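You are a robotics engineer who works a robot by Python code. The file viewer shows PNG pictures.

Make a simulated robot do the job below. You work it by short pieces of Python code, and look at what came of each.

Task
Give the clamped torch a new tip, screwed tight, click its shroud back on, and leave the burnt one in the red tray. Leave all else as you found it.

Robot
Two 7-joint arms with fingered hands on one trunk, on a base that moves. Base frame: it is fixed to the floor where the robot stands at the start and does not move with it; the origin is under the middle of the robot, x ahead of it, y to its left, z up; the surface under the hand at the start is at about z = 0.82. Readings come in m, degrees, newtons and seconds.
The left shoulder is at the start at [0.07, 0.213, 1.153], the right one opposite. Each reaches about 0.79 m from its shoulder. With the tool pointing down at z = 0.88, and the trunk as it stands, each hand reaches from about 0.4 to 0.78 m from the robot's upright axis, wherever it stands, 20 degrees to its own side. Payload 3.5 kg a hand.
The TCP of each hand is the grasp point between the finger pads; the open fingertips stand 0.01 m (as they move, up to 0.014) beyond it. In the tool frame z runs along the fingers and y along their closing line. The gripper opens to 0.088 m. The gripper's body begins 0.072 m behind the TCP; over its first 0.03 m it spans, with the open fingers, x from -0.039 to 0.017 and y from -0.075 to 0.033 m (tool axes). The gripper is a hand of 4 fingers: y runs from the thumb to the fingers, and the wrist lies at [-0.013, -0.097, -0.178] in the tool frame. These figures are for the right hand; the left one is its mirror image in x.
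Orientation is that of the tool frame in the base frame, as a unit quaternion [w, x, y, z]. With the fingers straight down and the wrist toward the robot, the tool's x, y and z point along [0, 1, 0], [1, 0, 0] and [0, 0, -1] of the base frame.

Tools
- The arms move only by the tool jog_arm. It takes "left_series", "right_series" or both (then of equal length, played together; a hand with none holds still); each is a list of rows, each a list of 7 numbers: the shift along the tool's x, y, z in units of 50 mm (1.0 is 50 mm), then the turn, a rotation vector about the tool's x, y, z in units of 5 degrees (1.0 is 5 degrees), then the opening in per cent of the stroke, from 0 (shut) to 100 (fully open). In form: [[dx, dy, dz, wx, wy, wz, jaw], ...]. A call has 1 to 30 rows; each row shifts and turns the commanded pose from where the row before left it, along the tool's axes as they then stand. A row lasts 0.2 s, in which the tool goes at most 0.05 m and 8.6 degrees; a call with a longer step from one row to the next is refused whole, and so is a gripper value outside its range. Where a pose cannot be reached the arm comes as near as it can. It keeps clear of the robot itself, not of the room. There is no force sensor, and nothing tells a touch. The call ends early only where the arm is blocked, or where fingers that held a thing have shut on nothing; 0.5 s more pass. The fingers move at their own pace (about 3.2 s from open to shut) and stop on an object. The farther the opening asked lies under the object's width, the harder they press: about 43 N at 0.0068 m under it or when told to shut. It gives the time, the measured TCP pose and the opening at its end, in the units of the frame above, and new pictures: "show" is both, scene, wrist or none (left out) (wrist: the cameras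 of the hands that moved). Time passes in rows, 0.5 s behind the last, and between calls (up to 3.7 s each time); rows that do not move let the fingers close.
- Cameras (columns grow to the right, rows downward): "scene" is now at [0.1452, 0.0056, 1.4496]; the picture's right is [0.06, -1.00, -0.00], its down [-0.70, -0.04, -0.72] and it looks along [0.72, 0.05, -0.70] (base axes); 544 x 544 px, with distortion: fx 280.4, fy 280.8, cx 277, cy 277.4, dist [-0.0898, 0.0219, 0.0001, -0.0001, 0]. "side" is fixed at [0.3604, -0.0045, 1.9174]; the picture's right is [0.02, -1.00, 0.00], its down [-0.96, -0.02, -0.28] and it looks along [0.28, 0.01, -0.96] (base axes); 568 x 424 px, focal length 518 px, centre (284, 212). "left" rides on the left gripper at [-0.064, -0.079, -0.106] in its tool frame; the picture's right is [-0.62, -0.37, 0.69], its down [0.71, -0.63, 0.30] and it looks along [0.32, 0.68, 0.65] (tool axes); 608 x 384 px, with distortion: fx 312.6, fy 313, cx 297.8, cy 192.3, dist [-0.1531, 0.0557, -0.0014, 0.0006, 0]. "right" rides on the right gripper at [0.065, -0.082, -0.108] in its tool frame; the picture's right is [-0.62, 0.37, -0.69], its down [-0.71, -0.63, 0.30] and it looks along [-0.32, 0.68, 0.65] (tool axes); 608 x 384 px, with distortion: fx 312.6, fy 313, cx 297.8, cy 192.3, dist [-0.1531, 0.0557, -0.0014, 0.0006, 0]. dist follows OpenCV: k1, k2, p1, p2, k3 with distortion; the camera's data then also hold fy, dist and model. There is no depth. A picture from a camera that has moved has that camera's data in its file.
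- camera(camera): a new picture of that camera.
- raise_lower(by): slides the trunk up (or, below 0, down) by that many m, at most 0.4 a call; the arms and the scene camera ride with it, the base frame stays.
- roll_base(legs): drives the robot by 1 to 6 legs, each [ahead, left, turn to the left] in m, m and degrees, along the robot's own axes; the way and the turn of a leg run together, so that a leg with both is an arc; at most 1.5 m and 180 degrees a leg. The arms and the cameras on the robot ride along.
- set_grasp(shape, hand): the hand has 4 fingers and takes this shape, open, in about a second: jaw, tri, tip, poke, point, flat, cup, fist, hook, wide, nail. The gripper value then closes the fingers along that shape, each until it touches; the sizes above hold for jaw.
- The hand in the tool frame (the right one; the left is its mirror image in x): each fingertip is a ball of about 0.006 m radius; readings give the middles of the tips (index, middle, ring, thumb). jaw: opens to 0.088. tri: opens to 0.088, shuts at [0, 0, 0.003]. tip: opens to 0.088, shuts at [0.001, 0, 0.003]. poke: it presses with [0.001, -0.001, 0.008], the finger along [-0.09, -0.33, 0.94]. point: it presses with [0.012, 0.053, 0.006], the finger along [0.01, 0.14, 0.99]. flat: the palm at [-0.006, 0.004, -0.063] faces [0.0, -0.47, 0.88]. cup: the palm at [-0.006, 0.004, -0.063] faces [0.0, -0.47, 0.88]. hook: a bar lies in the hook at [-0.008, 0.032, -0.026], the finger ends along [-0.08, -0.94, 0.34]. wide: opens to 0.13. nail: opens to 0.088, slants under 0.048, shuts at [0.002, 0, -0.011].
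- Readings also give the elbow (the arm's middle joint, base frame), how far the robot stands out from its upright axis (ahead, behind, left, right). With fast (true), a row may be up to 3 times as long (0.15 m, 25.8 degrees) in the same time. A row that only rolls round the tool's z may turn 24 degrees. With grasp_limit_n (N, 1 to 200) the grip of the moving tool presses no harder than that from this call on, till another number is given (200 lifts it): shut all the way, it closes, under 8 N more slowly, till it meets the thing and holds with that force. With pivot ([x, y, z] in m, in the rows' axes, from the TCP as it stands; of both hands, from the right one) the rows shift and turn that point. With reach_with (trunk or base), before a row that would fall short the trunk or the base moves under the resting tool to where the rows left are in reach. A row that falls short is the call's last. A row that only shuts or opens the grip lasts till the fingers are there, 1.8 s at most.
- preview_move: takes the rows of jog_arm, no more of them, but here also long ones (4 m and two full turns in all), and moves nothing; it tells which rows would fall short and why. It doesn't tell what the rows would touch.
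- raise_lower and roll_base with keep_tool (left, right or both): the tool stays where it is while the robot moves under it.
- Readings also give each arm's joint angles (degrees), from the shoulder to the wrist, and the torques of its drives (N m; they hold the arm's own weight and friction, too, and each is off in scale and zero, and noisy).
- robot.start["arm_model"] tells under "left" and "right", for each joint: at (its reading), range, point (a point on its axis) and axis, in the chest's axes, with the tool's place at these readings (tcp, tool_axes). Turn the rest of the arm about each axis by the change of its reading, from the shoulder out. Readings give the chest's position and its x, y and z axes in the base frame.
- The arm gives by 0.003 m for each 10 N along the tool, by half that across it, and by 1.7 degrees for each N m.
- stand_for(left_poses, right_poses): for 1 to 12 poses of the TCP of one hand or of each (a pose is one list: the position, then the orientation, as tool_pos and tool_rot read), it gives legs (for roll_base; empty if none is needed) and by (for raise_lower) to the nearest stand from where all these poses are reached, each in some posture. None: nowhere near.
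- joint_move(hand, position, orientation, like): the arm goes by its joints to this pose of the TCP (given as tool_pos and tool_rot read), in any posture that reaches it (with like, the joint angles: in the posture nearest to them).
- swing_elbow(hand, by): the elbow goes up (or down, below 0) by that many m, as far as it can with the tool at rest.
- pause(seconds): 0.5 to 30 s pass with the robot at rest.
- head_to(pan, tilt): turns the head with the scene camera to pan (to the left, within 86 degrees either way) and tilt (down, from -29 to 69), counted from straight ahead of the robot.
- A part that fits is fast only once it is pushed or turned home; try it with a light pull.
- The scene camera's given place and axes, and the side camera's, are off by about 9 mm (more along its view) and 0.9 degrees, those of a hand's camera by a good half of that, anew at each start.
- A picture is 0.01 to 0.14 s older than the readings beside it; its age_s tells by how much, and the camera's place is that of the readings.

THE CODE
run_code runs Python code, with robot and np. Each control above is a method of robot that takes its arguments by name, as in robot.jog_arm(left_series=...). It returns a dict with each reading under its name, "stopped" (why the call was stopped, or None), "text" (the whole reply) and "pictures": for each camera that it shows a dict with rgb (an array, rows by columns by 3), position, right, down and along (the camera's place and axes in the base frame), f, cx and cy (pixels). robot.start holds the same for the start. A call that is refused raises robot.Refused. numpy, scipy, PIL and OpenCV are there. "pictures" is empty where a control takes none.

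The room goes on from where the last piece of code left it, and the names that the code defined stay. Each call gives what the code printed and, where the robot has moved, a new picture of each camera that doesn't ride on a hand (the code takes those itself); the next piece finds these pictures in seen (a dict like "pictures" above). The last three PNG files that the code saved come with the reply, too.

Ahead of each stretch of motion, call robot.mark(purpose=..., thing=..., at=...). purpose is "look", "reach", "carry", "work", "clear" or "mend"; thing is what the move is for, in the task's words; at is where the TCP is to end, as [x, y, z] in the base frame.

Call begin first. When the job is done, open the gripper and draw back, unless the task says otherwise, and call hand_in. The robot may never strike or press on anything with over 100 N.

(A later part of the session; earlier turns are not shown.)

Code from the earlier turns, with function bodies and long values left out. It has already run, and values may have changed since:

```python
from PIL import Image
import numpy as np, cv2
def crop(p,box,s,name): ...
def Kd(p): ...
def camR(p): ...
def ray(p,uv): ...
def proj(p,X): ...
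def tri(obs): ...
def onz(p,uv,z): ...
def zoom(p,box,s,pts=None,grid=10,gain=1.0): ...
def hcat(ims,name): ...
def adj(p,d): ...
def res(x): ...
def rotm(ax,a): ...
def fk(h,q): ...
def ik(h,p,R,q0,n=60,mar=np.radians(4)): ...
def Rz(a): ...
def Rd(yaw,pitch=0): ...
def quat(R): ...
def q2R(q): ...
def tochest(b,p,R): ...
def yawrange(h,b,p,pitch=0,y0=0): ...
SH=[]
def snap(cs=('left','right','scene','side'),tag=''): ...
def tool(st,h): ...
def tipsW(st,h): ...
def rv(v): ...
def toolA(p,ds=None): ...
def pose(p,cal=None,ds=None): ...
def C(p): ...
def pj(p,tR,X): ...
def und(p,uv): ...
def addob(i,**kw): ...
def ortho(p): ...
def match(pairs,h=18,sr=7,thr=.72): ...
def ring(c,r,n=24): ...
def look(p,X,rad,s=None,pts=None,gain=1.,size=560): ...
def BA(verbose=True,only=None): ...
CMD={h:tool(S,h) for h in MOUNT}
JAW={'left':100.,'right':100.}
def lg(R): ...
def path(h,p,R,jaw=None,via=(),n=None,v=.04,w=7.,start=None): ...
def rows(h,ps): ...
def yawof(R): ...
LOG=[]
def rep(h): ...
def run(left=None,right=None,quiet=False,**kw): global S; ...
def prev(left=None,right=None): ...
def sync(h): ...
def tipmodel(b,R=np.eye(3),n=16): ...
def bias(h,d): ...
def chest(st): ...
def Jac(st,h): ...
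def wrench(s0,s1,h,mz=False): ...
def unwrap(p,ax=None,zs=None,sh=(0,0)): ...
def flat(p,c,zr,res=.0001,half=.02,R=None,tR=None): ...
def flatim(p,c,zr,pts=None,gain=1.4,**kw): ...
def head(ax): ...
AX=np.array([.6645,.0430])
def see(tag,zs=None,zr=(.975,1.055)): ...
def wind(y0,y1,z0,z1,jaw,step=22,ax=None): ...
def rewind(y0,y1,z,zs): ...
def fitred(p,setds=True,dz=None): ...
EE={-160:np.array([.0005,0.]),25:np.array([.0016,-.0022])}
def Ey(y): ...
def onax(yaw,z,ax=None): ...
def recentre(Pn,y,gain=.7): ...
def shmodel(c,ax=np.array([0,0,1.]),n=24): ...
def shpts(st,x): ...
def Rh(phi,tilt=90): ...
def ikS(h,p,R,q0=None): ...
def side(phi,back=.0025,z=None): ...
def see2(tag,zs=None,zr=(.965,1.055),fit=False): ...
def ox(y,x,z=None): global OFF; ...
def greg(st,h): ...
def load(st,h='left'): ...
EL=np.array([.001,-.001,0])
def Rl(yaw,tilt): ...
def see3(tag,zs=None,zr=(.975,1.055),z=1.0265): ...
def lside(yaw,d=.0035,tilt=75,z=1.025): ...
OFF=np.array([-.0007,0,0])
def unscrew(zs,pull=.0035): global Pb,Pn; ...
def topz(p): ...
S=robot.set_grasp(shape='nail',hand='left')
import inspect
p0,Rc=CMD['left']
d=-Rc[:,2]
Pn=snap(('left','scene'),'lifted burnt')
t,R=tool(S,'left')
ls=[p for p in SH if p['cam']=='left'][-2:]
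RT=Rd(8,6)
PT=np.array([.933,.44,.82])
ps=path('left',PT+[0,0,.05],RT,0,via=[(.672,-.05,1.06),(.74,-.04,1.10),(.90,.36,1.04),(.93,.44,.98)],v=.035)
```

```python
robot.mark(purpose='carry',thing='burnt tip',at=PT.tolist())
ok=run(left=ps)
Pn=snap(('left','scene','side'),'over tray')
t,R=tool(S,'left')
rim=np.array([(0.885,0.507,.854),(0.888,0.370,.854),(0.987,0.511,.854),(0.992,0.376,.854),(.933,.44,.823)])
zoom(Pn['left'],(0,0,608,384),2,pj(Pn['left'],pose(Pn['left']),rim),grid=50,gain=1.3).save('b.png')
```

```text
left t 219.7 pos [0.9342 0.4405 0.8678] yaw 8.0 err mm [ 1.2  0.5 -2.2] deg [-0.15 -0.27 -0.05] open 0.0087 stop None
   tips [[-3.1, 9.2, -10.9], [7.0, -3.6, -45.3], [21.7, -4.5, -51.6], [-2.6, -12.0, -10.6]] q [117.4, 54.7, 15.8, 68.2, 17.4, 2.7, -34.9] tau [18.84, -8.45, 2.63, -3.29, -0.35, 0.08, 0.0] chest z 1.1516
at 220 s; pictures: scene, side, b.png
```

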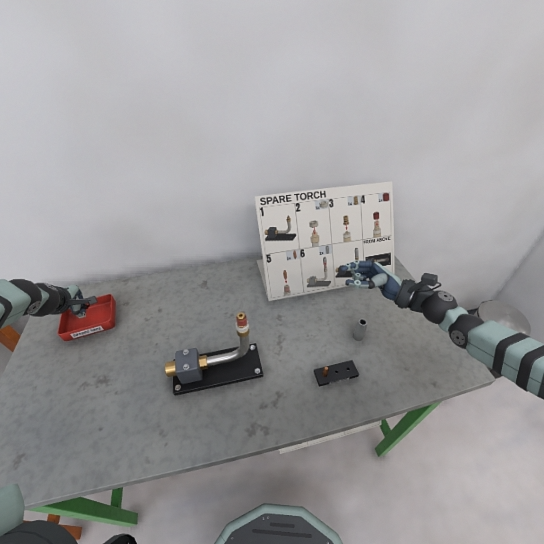

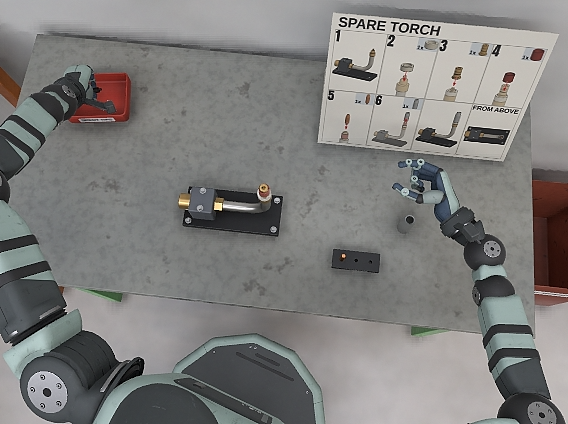

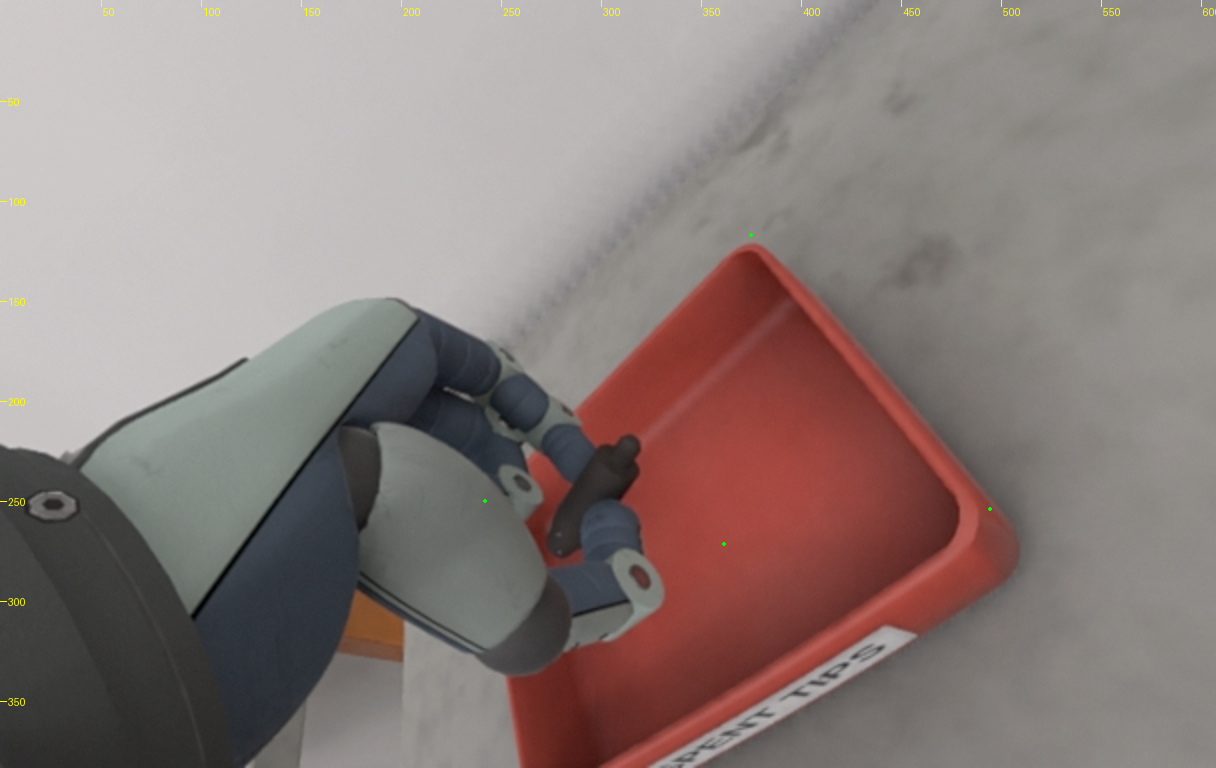

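```python
robot.mark(purpose='carry',thing='burnt tip',at=[.933,.44,.821])
pd=np.array([.933,.44,.8215])
ps=path('left',pd,RT,0,v=.02)
ok=run(left=ps+[(pd,RT,0),(pd,RT,30)])
Pn=snap(('left','scene','side'),'in tray')
t,R=tool(S,'left')
hcat([look(Pn['left'],t+R@[0,0,-.011],90,gain=1.5),look(Pn['scene'],[.5686,-.1188,.85],28,gain=1.3,pts=tipmodel(np.array([.5686,-.1188,.8318])))],'b.png')
hcat([look(Pn['side'],[.5686,-.1188,.85],28,gain=1.3,pts=tipmodel(np.array([.5686,-.1188,.8318]))),look(Pn['scene'],np.r_[AX,1.0],28,gain=1.3,pts=head(AX))],'a.png')
```

```text
left t 222.4 pos [0.9339 0.4388 0.8219] yaw 7.9 err mm [ 0.9 -1.2  0.4] deg [-0.16 -0.11 -0.13] open 0.0286 stop None
   tips [[-0.7, 19.6, -11.4], [6.8, -3.9, -40.2], [21.4, -5.9, -47.7], [-0.3, -21.2, -11.9]] q [106.8, 53.0, 17.9, 63.6, 11.6, 3.9, -32.0] tau [18.03, -5.12, 2.13, -3.38, -0.31, 0.02, -0.03] chest z 1.1516
shot 238 left box (202, 156, 382, 336) s 3
shot 239 scene box (297, 342, 353, 398) s 10
shot 240 side box (314, 228, 370, 284) s 10
shot 239 scene box (212, 290, 268, 346) s 10
at 222 s; pictures: scene, side, b.png, a.png
```

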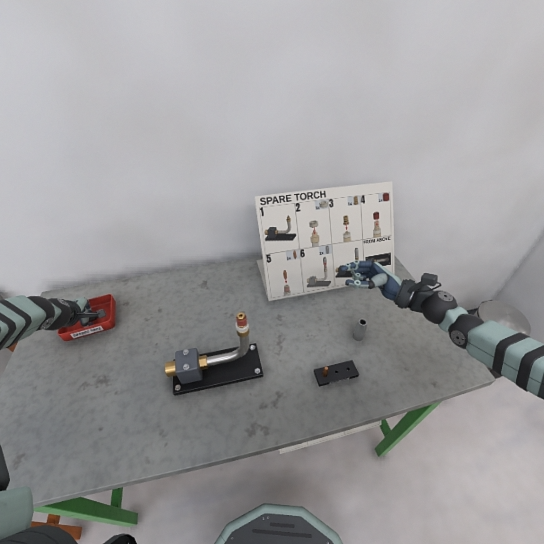

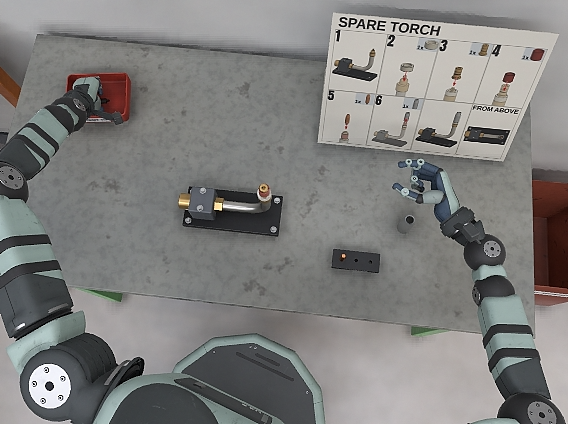

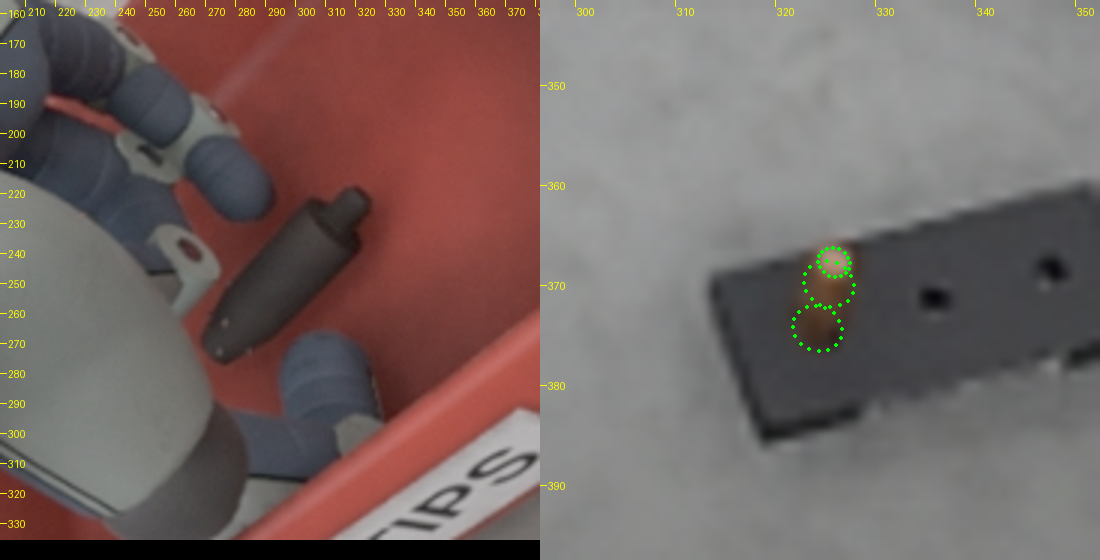

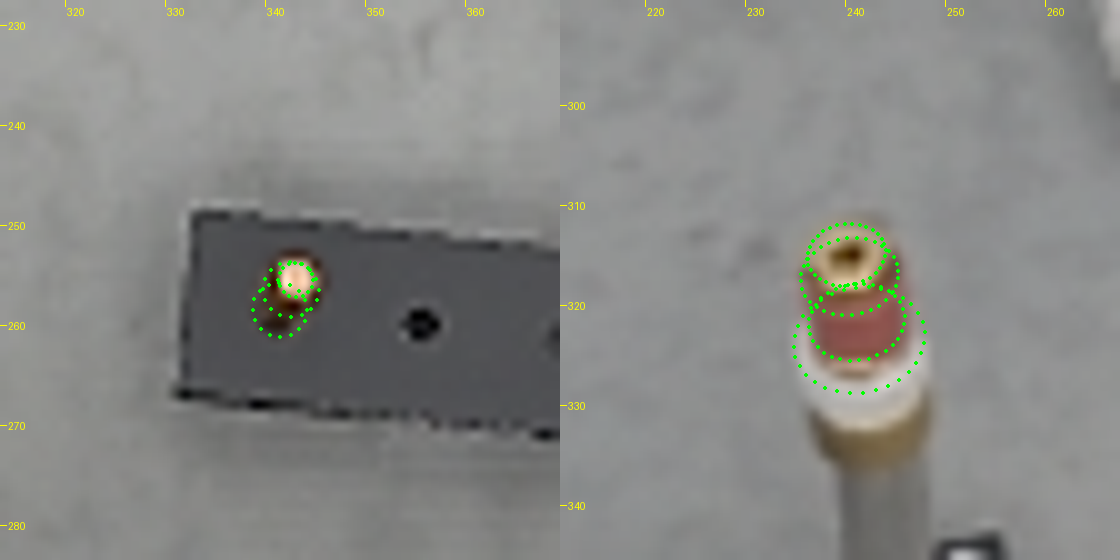

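```python
for i,(h,c,s) in enumerate(LOG):
    if h=='left':
        print(i,s['t'],c[0].round(4),round(float(yawof(c[1])),0),round(float(np.degrees(np.arccos(-c[1][2,2])))),s['left_opening'],(np.array(s['left_fingertips'])[[0,1,3]]*1e3).round(1).tolist())
print(EE,EL,OFF);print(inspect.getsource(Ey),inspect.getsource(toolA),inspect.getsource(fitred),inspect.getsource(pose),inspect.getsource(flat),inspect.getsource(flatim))
```

```text
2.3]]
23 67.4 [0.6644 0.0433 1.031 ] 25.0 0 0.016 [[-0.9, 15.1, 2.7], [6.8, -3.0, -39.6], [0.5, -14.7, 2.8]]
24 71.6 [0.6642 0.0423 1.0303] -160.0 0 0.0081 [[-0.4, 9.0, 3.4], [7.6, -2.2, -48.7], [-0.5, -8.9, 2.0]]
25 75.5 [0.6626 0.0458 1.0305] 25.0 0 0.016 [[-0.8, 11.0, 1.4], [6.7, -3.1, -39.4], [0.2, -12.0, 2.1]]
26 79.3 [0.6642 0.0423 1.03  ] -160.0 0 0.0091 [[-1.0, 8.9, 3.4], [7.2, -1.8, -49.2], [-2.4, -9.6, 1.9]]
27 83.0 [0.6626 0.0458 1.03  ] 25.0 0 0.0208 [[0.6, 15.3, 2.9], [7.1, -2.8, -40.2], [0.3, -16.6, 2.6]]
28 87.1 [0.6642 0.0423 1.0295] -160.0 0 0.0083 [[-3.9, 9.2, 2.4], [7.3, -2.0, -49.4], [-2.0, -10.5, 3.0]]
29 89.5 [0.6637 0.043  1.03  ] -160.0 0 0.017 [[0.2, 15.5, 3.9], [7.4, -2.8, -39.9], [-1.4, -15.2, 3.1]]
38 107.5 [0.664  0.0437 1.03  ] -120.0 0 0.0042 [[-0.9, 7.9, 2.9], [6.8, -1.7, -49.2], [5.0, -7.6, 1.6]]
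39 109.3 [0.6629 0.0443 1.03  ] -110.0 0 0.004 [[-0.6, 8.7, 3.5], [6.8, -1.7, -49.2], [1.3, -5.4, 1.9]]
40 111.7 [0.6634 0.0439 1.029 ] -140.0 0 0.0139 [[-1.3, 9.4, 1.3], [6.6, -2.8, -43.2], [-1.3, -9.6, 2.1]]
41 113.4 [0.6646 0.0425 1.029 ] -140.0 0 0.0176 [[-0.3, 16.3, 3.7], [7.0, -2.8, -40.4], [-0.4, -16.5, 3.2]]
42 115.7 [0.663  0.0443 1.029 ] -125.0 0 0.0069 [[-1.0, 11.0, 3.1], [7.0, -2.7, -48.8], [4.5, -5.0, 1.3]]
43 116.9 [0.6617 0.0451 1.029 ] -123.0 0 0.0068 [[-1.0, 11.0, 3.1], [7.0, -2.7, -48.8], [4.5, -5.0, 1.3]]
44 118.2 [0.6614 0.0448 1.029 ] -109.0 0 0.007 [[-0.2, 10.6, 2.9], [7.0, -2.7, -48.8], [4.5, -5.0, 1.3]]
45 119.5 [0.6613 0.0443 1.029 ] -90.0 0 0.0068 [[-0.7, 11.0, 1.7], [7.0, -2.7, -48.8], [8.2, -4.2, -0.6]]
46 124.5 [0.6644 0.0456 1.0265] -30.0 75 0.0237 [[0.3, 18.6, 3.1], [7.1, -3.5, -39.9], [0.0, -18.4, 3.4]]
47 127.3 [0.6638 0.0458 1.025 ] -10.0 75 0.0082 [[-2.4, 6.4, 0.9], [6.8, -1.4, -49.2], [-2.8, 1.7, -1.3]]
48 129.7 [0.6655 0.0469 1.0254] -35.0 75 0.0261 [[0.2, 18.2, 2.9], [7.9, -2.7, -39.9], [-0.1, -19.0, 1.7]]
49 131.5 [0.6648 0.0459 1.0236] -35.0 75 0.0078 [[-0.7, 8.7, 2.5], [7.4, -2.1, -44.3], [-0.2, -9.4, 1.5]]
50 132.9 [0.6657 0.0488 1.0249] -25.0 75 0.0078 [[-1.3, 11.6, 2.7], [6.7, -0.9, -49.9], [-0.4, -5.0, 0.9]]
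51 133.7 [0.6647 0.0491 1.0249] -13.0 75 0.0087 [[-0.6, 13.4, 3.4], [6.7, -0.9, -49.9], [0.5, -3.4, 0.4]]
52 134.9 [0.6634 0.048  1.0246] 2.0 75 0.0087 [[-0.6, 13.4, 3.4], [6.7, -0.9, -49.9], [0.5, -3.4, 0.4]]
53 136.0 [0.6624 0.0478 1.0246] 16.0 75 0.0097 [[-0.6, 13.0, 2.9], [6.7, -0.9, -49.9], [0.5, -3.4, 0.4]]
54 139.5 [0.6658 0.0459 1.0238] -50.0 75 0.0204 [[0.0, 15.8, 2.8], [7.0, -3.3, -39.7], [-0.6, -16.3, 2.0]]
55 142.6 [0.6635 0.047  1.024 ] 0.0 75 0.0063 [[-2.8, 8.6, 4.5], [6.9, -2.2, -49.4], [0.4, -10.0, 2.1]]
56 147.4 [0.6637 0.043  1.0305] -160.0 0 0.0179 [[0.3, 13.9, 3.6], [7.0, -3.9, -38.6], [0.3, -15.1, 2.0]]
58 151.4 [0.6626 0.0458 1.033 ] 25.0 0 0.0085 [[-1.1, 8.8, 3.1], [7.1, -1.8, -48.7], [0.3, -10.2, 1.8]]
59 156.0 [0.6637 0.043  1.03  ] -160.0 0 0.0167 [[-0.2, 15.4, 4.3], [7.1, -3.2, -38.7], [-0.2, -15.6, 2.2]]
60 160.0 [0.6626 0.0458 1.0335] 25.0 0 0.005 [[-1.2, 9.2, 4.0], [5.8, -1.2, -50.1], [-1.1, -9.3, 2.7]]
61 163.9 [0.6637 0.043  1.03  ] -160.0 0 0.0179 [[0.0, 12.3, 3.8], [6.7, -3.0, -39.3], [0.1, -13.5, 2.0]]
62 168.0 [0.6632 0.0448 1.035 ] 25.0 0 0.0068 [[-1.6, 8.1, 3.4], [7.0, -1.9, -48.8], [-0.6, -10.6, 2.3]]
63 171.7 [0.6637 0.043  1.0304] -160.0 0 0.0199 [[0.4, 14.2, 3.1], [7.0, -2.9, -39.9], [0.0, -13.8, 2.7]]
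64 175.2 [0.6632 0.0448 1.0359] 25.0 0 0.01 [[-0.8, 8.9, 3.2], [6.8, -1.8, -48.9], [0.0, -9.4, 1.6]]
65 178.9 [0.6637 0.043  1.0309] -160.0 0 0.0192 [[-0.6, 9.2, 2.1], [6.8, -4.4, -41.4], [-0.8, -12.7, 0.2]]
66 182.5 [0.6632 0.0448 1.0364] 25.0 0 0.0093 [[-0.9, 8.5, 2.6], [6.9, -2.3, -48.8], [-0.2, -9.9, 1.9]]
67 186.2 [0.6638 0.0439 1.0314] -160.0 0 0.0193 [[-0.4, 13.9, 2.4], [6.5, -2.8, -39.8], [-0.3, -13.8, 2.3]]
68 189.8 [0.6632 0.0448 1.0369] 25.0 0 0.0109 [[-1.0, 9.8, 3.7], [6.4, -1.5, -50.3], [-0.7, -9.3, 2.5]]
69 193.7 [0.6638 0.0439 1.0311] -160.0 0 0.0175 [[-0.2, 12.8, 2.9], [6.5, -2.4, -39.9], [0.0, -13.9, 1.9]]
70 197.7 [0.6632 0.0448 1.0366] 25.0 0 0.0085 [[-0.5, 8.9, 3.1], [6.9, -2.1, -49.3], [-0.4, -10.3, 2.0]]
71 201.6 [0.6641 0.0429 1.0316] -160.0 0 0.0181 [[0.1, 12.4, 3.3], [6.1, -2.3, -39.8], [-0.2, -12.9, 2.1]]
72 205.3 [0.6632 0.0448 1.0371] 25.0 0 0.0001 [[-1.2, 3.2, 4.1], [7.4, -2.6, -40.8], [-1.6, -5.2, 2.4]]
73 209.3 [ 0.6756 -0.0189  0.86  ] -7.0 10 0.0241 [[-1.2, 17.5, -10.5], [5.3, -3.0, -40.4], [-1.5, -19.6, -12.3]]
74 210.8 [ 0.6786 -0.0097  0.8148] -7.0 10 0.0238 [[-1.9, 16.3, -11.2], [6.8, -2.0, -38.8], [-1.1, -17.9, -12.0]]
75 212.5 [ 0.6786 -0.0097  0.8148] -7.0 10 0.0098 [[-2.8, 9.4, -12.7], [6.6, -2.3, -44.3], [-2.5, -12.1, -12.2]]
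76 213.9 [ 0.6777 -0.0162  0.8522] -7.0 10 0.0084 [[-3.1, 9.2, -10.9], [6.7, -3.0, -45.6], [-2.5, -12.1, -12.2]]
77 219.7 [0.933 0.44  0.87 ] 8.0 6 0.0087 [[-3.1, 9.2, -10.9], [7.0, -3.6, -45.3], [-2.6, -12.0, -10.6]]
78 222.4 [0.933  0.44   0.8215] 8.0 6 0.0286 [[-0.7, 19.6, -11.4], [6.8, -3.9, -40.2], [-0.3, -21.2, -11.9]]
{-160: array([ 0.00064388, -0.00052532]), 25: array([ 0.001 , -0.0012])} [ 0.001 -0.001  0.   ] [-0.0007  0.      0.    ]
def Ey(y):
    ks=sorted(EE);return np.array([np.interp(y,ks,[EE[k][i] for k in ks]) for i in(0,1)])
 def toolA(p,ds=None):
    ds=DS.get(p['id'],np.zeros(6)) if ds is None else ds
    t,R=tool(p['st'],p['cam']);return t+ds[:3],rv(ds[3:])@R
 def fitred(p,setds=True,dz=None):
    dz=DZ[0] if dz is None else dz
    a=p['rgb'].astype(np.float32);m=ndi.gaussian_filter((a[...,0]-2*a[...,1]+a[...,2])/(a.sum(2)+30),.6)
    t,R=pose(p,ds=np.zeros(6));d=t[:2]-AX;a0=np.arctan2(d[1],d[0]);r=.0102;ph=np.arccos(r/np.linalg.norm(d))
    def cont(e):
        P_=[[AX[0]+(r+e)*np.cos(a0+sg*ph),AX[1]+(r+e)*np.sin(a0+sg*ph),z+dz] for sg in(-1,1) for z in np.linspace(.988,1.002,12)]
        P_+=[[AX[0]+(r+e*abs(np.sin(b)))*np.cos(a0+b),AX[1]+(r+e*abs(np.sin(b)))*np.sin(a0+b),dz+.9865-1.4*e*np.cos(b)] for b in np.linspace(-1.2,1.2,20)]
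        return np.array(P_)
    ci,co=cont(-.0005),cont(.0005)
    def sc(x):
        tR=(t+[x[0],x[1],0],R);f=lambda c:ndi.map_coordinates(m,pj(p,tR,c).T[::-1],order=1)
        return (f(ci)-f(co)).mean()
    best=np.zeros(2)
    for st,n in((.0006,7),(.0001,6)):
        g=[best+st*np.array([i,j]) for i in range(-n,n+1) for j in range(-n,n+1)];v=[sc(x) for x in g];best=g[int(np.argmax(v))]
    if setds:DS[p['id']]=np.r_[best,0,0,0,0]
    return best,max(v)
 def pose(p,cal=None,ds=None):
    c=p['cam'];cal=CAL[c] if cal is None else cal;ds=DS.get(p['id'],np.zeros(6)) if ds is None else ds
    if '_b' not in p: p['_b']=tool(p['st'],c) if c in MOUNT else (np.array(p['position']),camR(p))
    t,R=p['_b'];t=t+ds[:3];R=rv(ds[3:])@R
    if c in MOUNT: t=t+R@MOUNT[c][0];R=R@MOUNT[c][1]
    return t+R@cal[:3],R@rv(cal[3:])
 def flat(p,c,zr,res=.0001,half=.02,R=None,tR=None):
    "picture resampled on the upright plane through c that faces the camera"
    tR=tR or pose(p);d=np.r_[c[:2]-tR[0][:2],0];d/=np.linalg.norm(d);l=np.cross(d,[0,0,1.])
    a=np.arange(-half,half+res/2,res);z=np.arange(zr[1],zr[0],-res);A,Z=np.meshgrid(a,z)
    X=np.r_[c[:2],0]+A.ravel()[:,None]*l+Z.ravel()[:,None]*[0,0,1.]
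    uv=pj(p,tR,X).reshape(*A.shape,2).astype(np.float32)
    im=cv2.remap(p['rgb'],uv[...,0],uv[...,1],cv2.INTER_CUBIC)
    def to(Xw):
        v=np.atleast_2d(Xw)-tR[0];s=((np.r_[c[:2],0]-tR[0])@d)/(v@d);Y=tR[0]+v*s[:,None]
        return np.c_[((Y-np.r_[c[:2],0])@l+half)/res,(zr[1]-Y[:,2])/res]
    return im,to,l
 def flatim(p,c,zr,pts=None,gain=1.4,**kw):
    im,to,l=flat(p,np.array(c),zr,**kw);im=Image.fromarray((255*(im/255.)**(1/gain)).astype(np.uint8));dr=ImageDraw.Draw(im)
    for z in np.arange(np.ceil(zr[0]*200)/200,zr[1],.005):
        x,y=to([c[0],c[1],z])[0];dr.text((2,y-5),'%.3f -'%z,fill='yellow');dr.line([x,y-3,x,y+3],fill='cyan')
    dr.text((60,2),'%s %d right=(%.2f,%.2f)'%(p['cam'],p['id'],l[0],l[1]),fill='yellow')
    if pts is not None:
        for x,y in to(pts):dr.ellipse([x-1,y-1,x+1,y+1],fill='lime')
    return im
at 222 s; pictures: none, as the robot has not moved
```

```python
NT=np.array([.5686,-.1188]);ZT=.8638
for yaw in(-10,-25,-40,-55):
    R=Rd(yaw)
    ps=path('left',np.r_[NT,.93],R,30,via=[(.933,.44,1.0),(.86,.33,1.12),(.62,.06,1.2),(.5686,-.1188,1.08)],v=.046)
    print(yaw,len(ps));prev(left=ps+[(np.r_[NT,.89],R,30),(np.r_[NT,.85],R,30)])
    q,e,el=ikS('left',np.r_[NT,.85],R);print(np.degrees(q).round(0),e,el)
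print(np.array([p for p,_,_ in ps]).round(3).tolist())
print([ (j['range']) for j in robot.start['arm_model']['left']['joints']] if 'joints' in robot.start['arm_model']['left'] else robot.start['arm_model']['left'])
```

```text
-10 22
every row is in reach
left fingertips at the last pose, as now bent (base frame): [[0.587, -0.123, 0.86], [0.567, -0.111, 0.889], [0.567, -0.097, 0.896], [0.548, -0.116, 0.861]]
[103. -19.  63.  87.  78.  19.  31.] 0.00026150585787054786 [0.52718244 0.0855429  1.19739192]
-25 22
every row is in reach
left fingertips at the last pose, as now bent (base frame): [[0.585, -0.127, 0.86], [0.568, -0.111, 0.889], [0.572, -0.097, 0.896], [0.549, -0.11, 0.86]]
[109. -15.  57.  96.  63.  21.  20.] 7.237610666633038e-05 [0.53565357 0.10186949 1.22552192]
-40 22
every row is in reach
left fingertips at the last pose, as now bent (base frame): [[0.583, -0.131, 0.86], [0.571, -0.111, 0.889], [0.578, -0.098, 0.896], [0.552, -0.105, 0.86]]
[110.  -9.  55. 101.  50.  24.   2.] 0.00023973236602935398 [0.55462071 0.12748355 1.2344656 ]
-55 22
every row is in reach
left fingertips at the last pose, as now bent (base frame): [[0.579, -0.134, 0.86], [0.573, -0.112, 0.888], [0.582, -0.101, 0.895], [0.556, -0.102, 0.86]]
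[111.  -4.  51. 104.  35.  23. -18.] 4.375711408198628e-05 [0.56949373 0.15218808 1.24075446]
[[0.933, 0.44, 0.839], [0.93, 0.436, 0.875], [0.922, 0.425, 0.917], [0.909, 0.407, 0.956], [0.892, 0.385, 0.99], [0.872, 0.358, 1.019], [0.85, 0.328, 1.044], [0.826, 0.296, 1.064], [0.802, 0.263, 1.08], [0.777, 0.228, 1.093], [0.752, 0.193, 1.103], [0.726, 0.157, 1.109], [0.701, 0.12, 1.111], [0.677, 0.083, 1.109], [0.654, 0.045, 1.103], [0.631, 0.008, 1.092], [0.611, -0.028, 1.076], [0.594, -0.061, 1.052], [0.58, -0.09, 1.021], [0.572, -0.11, 0.982], [0.569, -0.118, 0.948], [0.569, -0.119, 0.93]]
{'at': [160.72, -15.39, -53.25, 88.99, -63.83, -32.71, 19.37], 'range': [[-66.0, 170.0], [-23.0, 147.0], [-147.0, 147.0], [2.0, 144.0], [-84.0, 84.0], [-115.0, 115.0], [-172.0, 172.0]], 'point': [[0.0667, 0.1455, 0.0003], [0.0667, 0.213, 0.0003], [0.0947, 0.1895, 0.081], [0.1783, 0.1571, 0.2693], [0.329, 0.3191, 0.3003], [0.3952, 0.3062, 0.2742], [0.4285, 0.3062, 0.2304]], 'axis': [[0.0, -1.0, 0.0001], [-0.9448, 0.0, 0.3275], [-0.3158, 0.2653, -0.911], [-0.705, 0.5769, 0.4124], [0.3045, -0.2789, 0.9108], [-0.2639, -0.9434, -0.2007], [-0.6055, 0.0001, 0.7958]], 'slides': [False, False, False, False, False, False, False], 'tcp': [0.4929, 0.2935, 0.0968], 'tool_axes': [[0.0, 1.0, -0.0001], [1.0, 0.0, 0.0047], [0.0047, -0.0001, -1.0]]}
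at 222 s; pictures: scene, side
```

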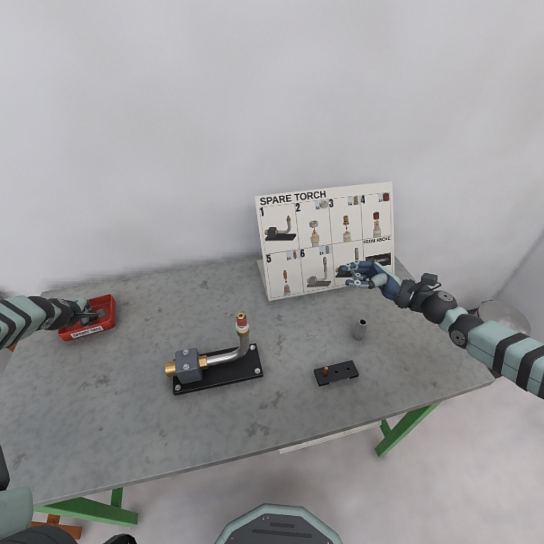

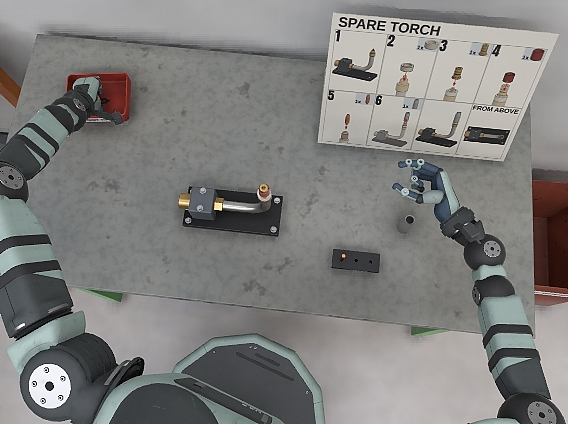

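```python
YN=-35
pn,RN=onax(YN,.93,NT)
ps=path('left',pn,RN,30,via=[(.933,.44,1.0),(.86,.33,1.08),(.62,.06,1.17),(.5686,-.1188,1.06)],v=.046)
robot.mark(purpose='reach',thing='new tip',at=[.5686,-.1188,.851])
ok=run(left=ps)
if ok:
    S=robot.set_grasp(shape='tip',hand='left');JAW['left']=100;rep('left')
Pn=snap(('left','scene','side'),'over new tip')
m=tipmodel(np.r_[NT,ZT-.032])
hcat([flatim(Pn['left'],NT,(.815,.885),m),flatim(Pn['left'],NT,(.815,.885)),look(Pn['side'],[.935,.44,.83],40,size=480)],'b.png')
Image.fromarray(Pn['left']['rgb']).save('a.png')
```

```text
left t 227.7 pos [ 0.5713 -0.1157  0.9269] yaw -35.0 err mm [ 2.3  2.5 -3.1] deg [0.   0.   0.03] open 0.0269 stop None
   tips [[-0.7, 19.6, -11.4], [6.8, -3.9, -40.2], [21.4, -5.9, -47.7], [-1.8, -19.3, -12.1]] q [130.1, -13.1, 51.8, 106.7, 45.1, 10.2, 15.9] tau [16.45, 5.88, 1.97, -2.64, 0.17, 0.12, 0.0] chest z 1.1548
left t 228.6 pos [ 0.5711 -0.1157  0.9267] yaw -35.0 err mm [ 2.1  2.5 -3.3] deg [0.   0.   0.03] open 0.0827 stop None
   tips [[0.5, 49.0, 2.1], [6.8, -3.9, -40.2], [21.4, -5.9, -47.7], [-1.7, -50.1, 2.5]] q [130.1, -13.1, 51.8, 106.7, 45.1, 10.2, 15.9] tau [17.23, 5.81, 2.19, -3.04, 0.2, 0.06, -0.02] chest z 1.1548
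shot 243 side box (59, 60, 139, 140) s 6
at 229 s; pictures: scene, side, b.png, a.png
```

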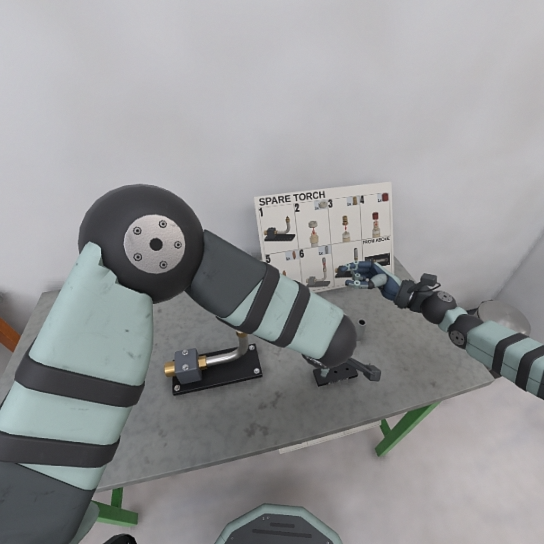

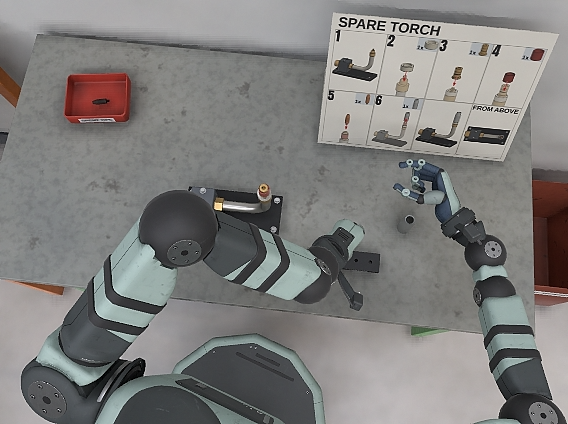

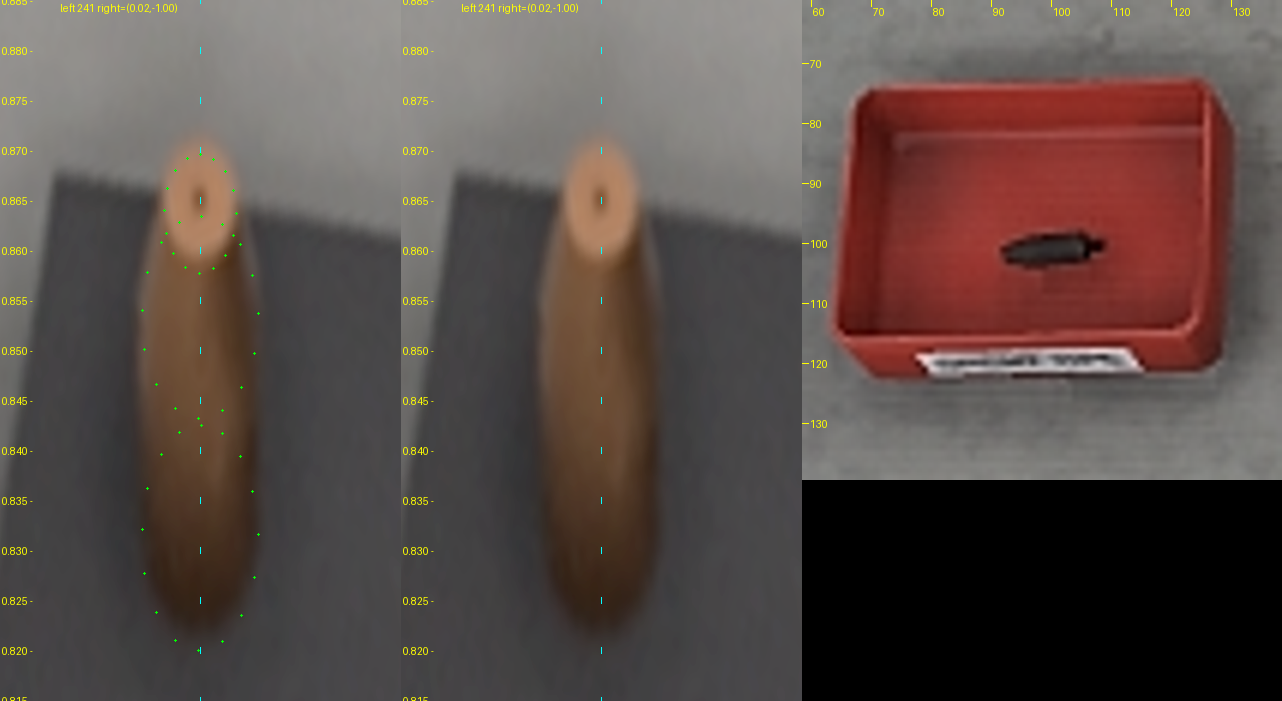

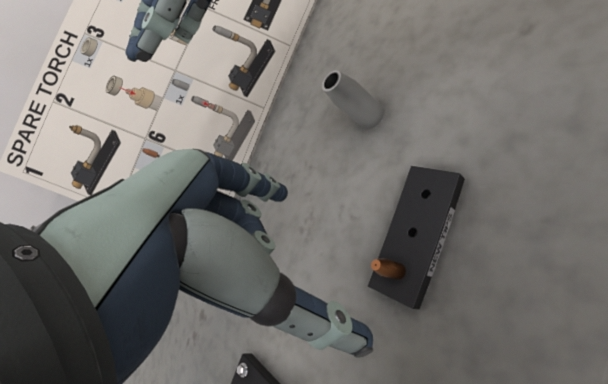

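```python
bias('left',[.0013,.0018,-.0025])
pn,RN=onax(YN,.856,NT)
ps=[(p,R,27) for p,R,_ in path('left',pn,RN,n=10)]
ok=run(left=ps)
Pn=snap(('left','scene','side'),'around new tip')
m=np.vstack([tipmodel(np.r_[NT,ZT-.032]),tipsW(S,'left')[[0,3]]])
hcat([flatim(Pn['left'],NT,(.815,.885),m),flatim(Pn['left'],NT,(.815,.885)),look(Pn['scene'],np.r_[NT,.85],30,size=480,pts=m)],'b.png')
Image.fromarray(Pn['left']['rgb']).save('a.png')
```

```text
left t 231.0 pos [ 0.57   -0.1207  0.8575] yaw -35.0 err mm [ 1.  -2.5  1.5] deg [-0.   -0.    0.03] open 0.0239 stop None
   tips [[-0.5, 18.3, 3.1], [6.8, -3.9, -40.2], [21.4, -5.6, -45.1], [-0.1, -19.1, 2.0]] q [115.5, -14.3, 50.9, 101.5, 49.2, 20.2, 12.7] tau [17.84, 4.34, 2.5, -2.28, 0.1, 0.1, -0.1] chest z 1.1531
shot 245 scene box (294, 340, 354, 400) s 8
at 231 s; pictures: scene, side, b.png, a.png
```

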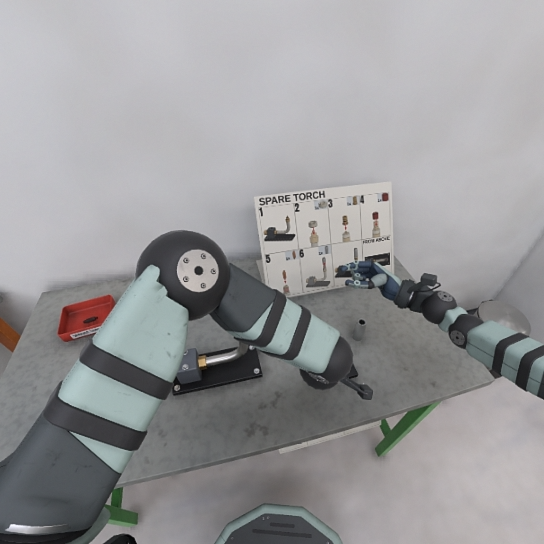

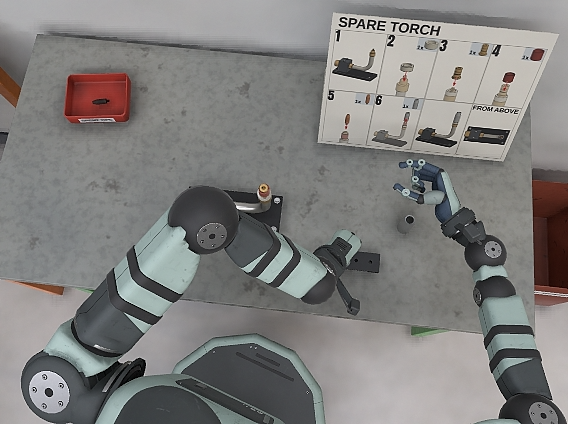

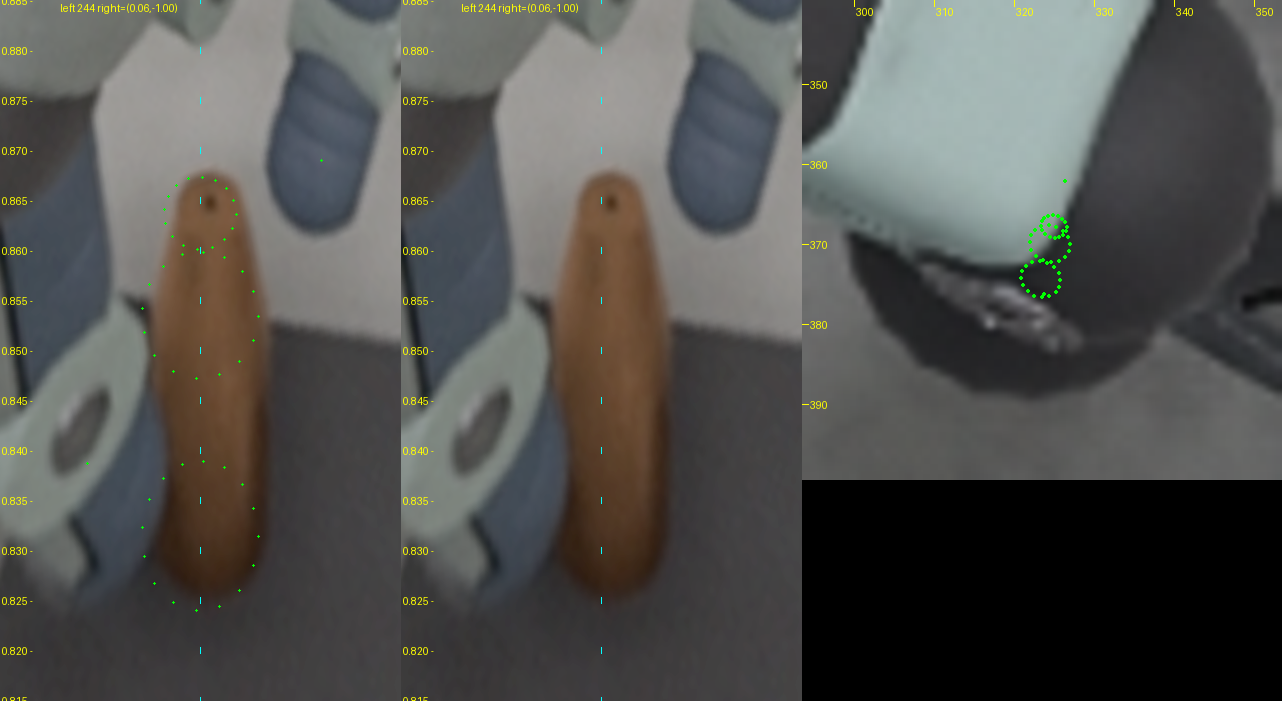

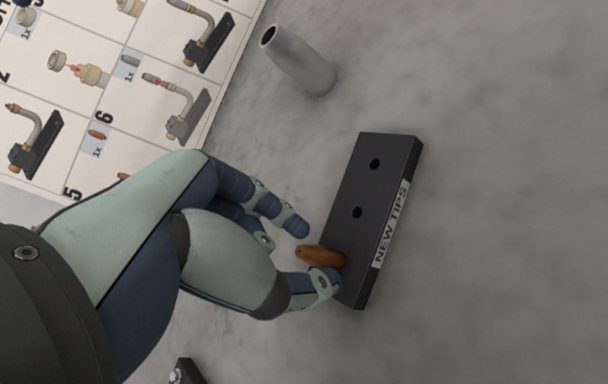

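```python
ims=[]
for i in(241,244):
    ims.append(flatim(SH[i],(.6417,-.254),(.81,.90),shmodel(np.array([.6417,-.254,.8195]),np.array([0,0,1.])),res=.00012))
hcat(ims,'b.png')
```

```text
at 231 s; pictures: b.png
```

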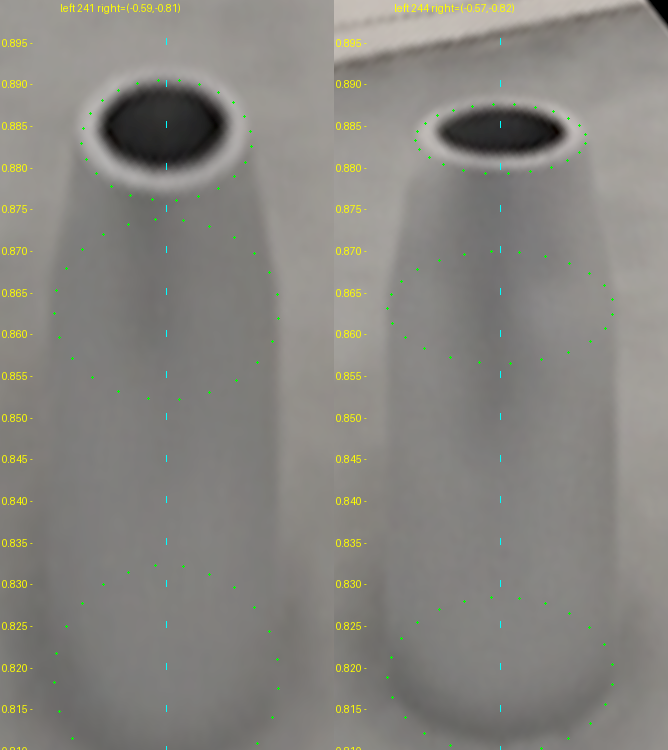

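```python
bias('left',[.0004,-.0013,.001])
pn,RN=onax(YN,.8515,NT)
ok=run(left=[(pn,RN,22),(pn,RN,20),(pn,RN,0),(pn,RN,0)],grasp_limit_n=8)
Pn=snap(('left',),'new tip pinched')
m=np.vstack([tipmodel(np.r_[NT,ZT-.032]),tipsW(S,'left')[[0,3]]])
hcat([flatim(Pn['left'],NT,(.815,.885),m),flatim(Pn['left'],NT,(.815,.885))],'b.png')
print(load(S))
```

```text
left t 233.4 pos [ 0.569  -0.1189  0.8512] yaw -35.0 err mm [-0.  -0.7 -0.3] deg [0.   0.   0.03] open 0.0076 stop None
   tips [[-0.9, 7.4, 2.5], [7.9, -2.7, -44.3], [21.4, -6.1, -51.6], [-0.1, -12.6, 2.2]] q [113.8, -13.8, 51.7, 101.1, 50.5, 21.4, 12.0] tau [18.53, 3.35, 2.9, -2.13, 0.16, 0.03, -0.03] chest z 1.1524
(array([ 1.53, -1.81, -4.75,  0.46]), array([-0.6,  2.3,  4.7]), array([0.64, 0.58, 1.48, 0.05]))
at 233 s; pictures: scene, side, b.png
```

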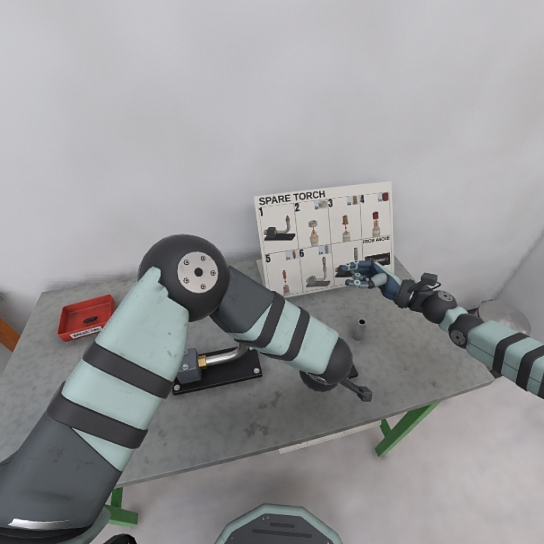

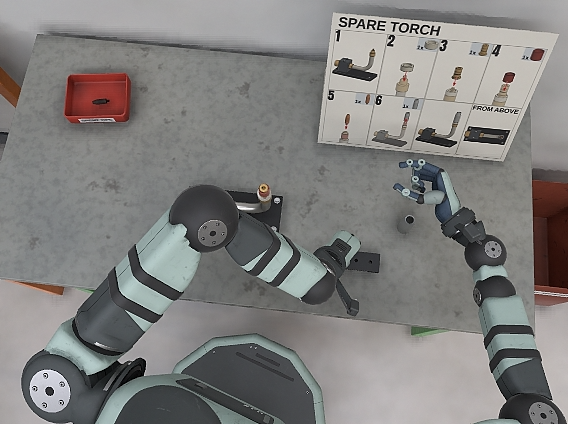

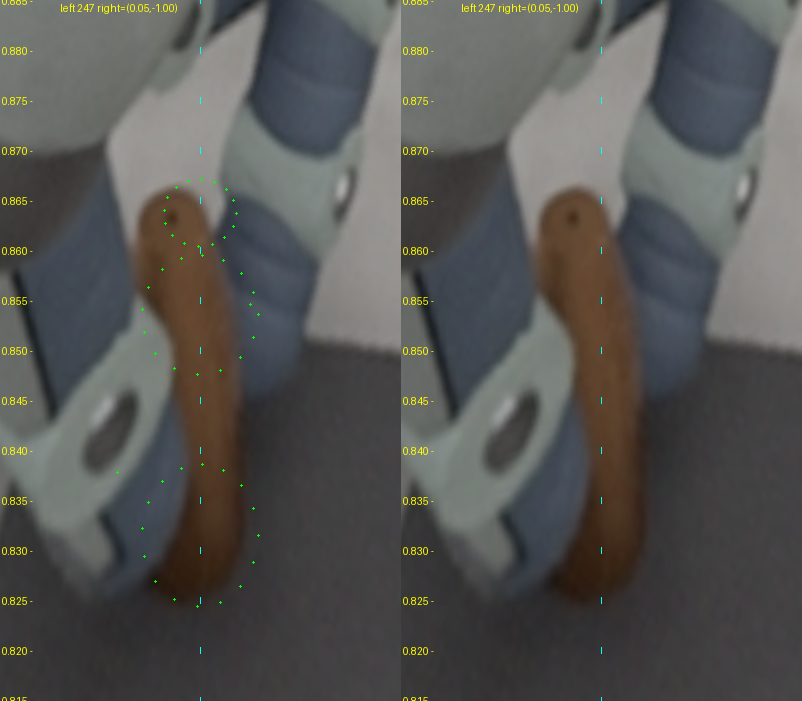

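```python
robot.mark(purpose='carry',thing='new tip',at=[.6645,.043,1.033])
ok=run(left=[(pn+[0,0,s],RN,0) for s in(.003,.008,.015,.025,.035)])
Pn=snap(('left','scene','side'),'new tip lifted')
m=np.vstack([tipmodel(np.r_[NT,ZT-.032+.035]),tipsW(S,'left')[[0,3]]])
hcat([flatim(Pn['left'],NT,(.84,.92),m),flatim(Pn['left'],NT,(.84,.92))],'b.png')
```

```text
left t 234.8 pos [ 0.5662 -0.1194  0.887 ] yaw -35.0 err mm [-2.8 -1.2  0.5] deg [0.   0.   0.03] open 0.0066 stop None
   tips [[-2.0, 8.2, 4.2], [7.7, -1.5, -49.4], [21.8, -4.3, -54.8], [-1.3, -12.5, 2.3]] q [119.2, -11.9, 55.3, 103.9, 52.4, 17.5, 12.9] tau [17.99, 4.51, 2.96, -2.73, 0.21, 0.02, -0.11] chest z 1.1524
at 235 s; pictures: scene, side, b.png
```

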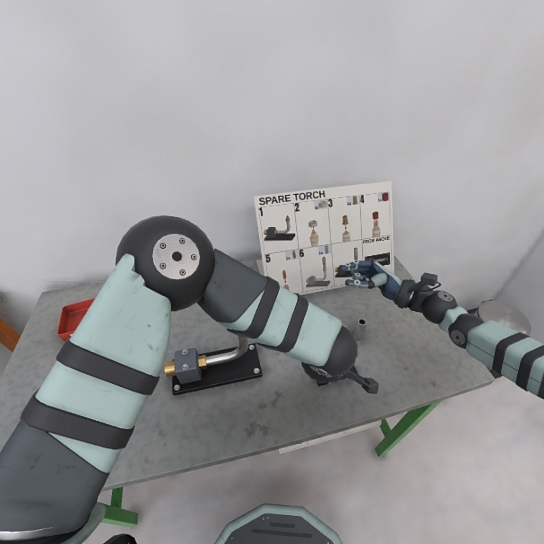

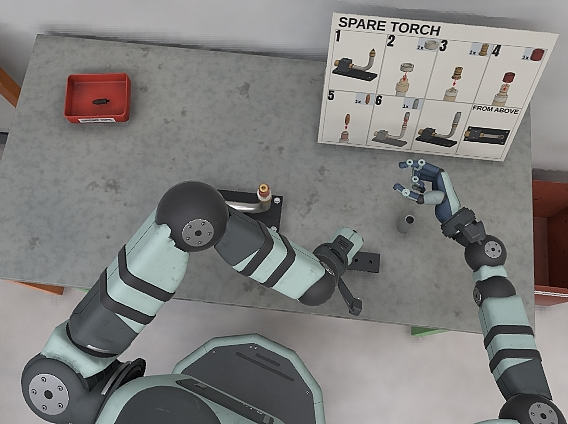

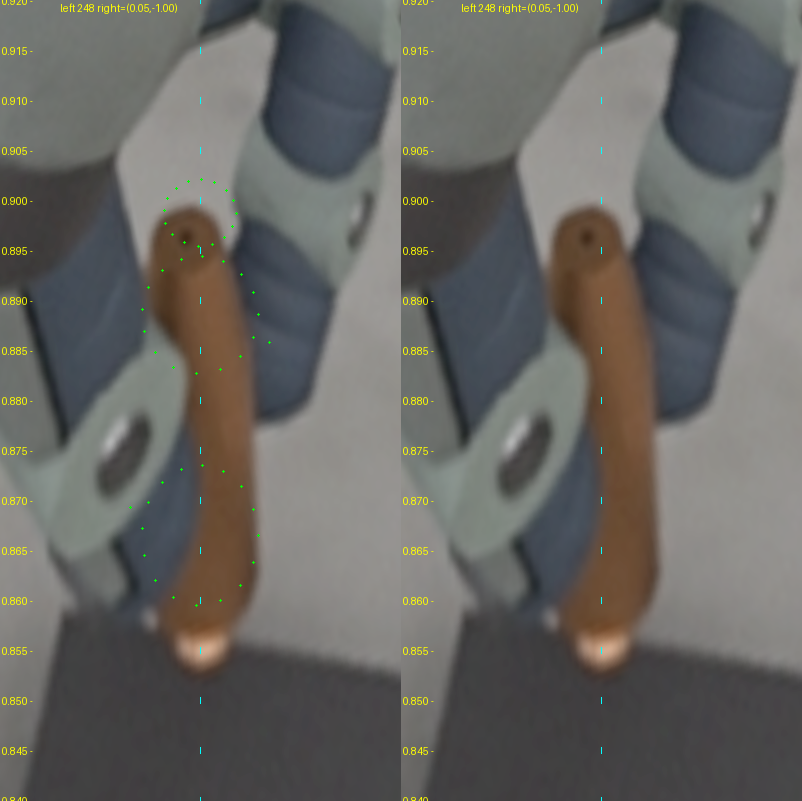

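```python
TO=np.array([-.0012,-.0018,0])
R25=Rd(25);ph=np.r_[AX,1.047]-R25@TO
ps=path('left',ph,R25,0,via=[(.572,-.114,1.03),(.655,.03,1.115)],v=.03)
print(np.array([p for p,_,_ in ps]).round(3).tolist())
ok=run(left=ps)
Pn=snap(('left','right','scene','side'),'new tip over hole')
b,q=fitred(Pn['left']);print(b,q)
t,R=toolA(Pn['left']);print('true-cmd',t-CMD['left'][0])
m=np.vstack([tipmodel(np.r_[AX,t[2]-.0197]),head(AX)])
hcat([flatim(Pn[c],AX,(.98,1.07),m if k else None,half=.018) for c,k in(('left',1),('left',0),('right',1),('scene',1))],'b.png')
hcat([Image.fromarray(Pn[c]['rgb']) for c in('left','right')],'a.png')
```

```text
[[0.569, -0.118, 0.898], [0.571, -0.114, 0.921], [0.576, -0.107, 0.95], [0.582, -0.096, 0.976], [0.59, -0.082, 1.001], [0.6, -0.065, 1.023], [0.611, -0.046, 1.042], [0.624, -0.024, 1.057], [0.638, -0.001, 1.068], [0.653, 0.024, 1.07], [0.663, 0.041, 1.058], [0.666, 0.045, 1.047]]
left t 238.3 pos [0.6647 0.0425 1.0471] yaw 25.0 err mm [-0.9 -2.3  0.1] deg [-0.06 -0.1   0.  ] open 0.0062 stop None
   tips [[-2.0, 8.2, 4.2], [7.7, -1.5, -49.4], [21.8, -4.3, -54.8], [-1.3, -12.5, 2.3]] q [145.8, -2.0, 48.0, 106.6, 69.7, -21.7, 47.4] tau [16.01, 3.81, 1.7, -3.72, 0.55, -0.05, -0.01] chest z 1.1532
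[-0.0006  0.0002] 0.06745449
true-cmd [-1.52421210e-03 -2.14828222e-03  1.00000000e-04]
at 238 s; pictures: scene, side, b.png, a.png
```

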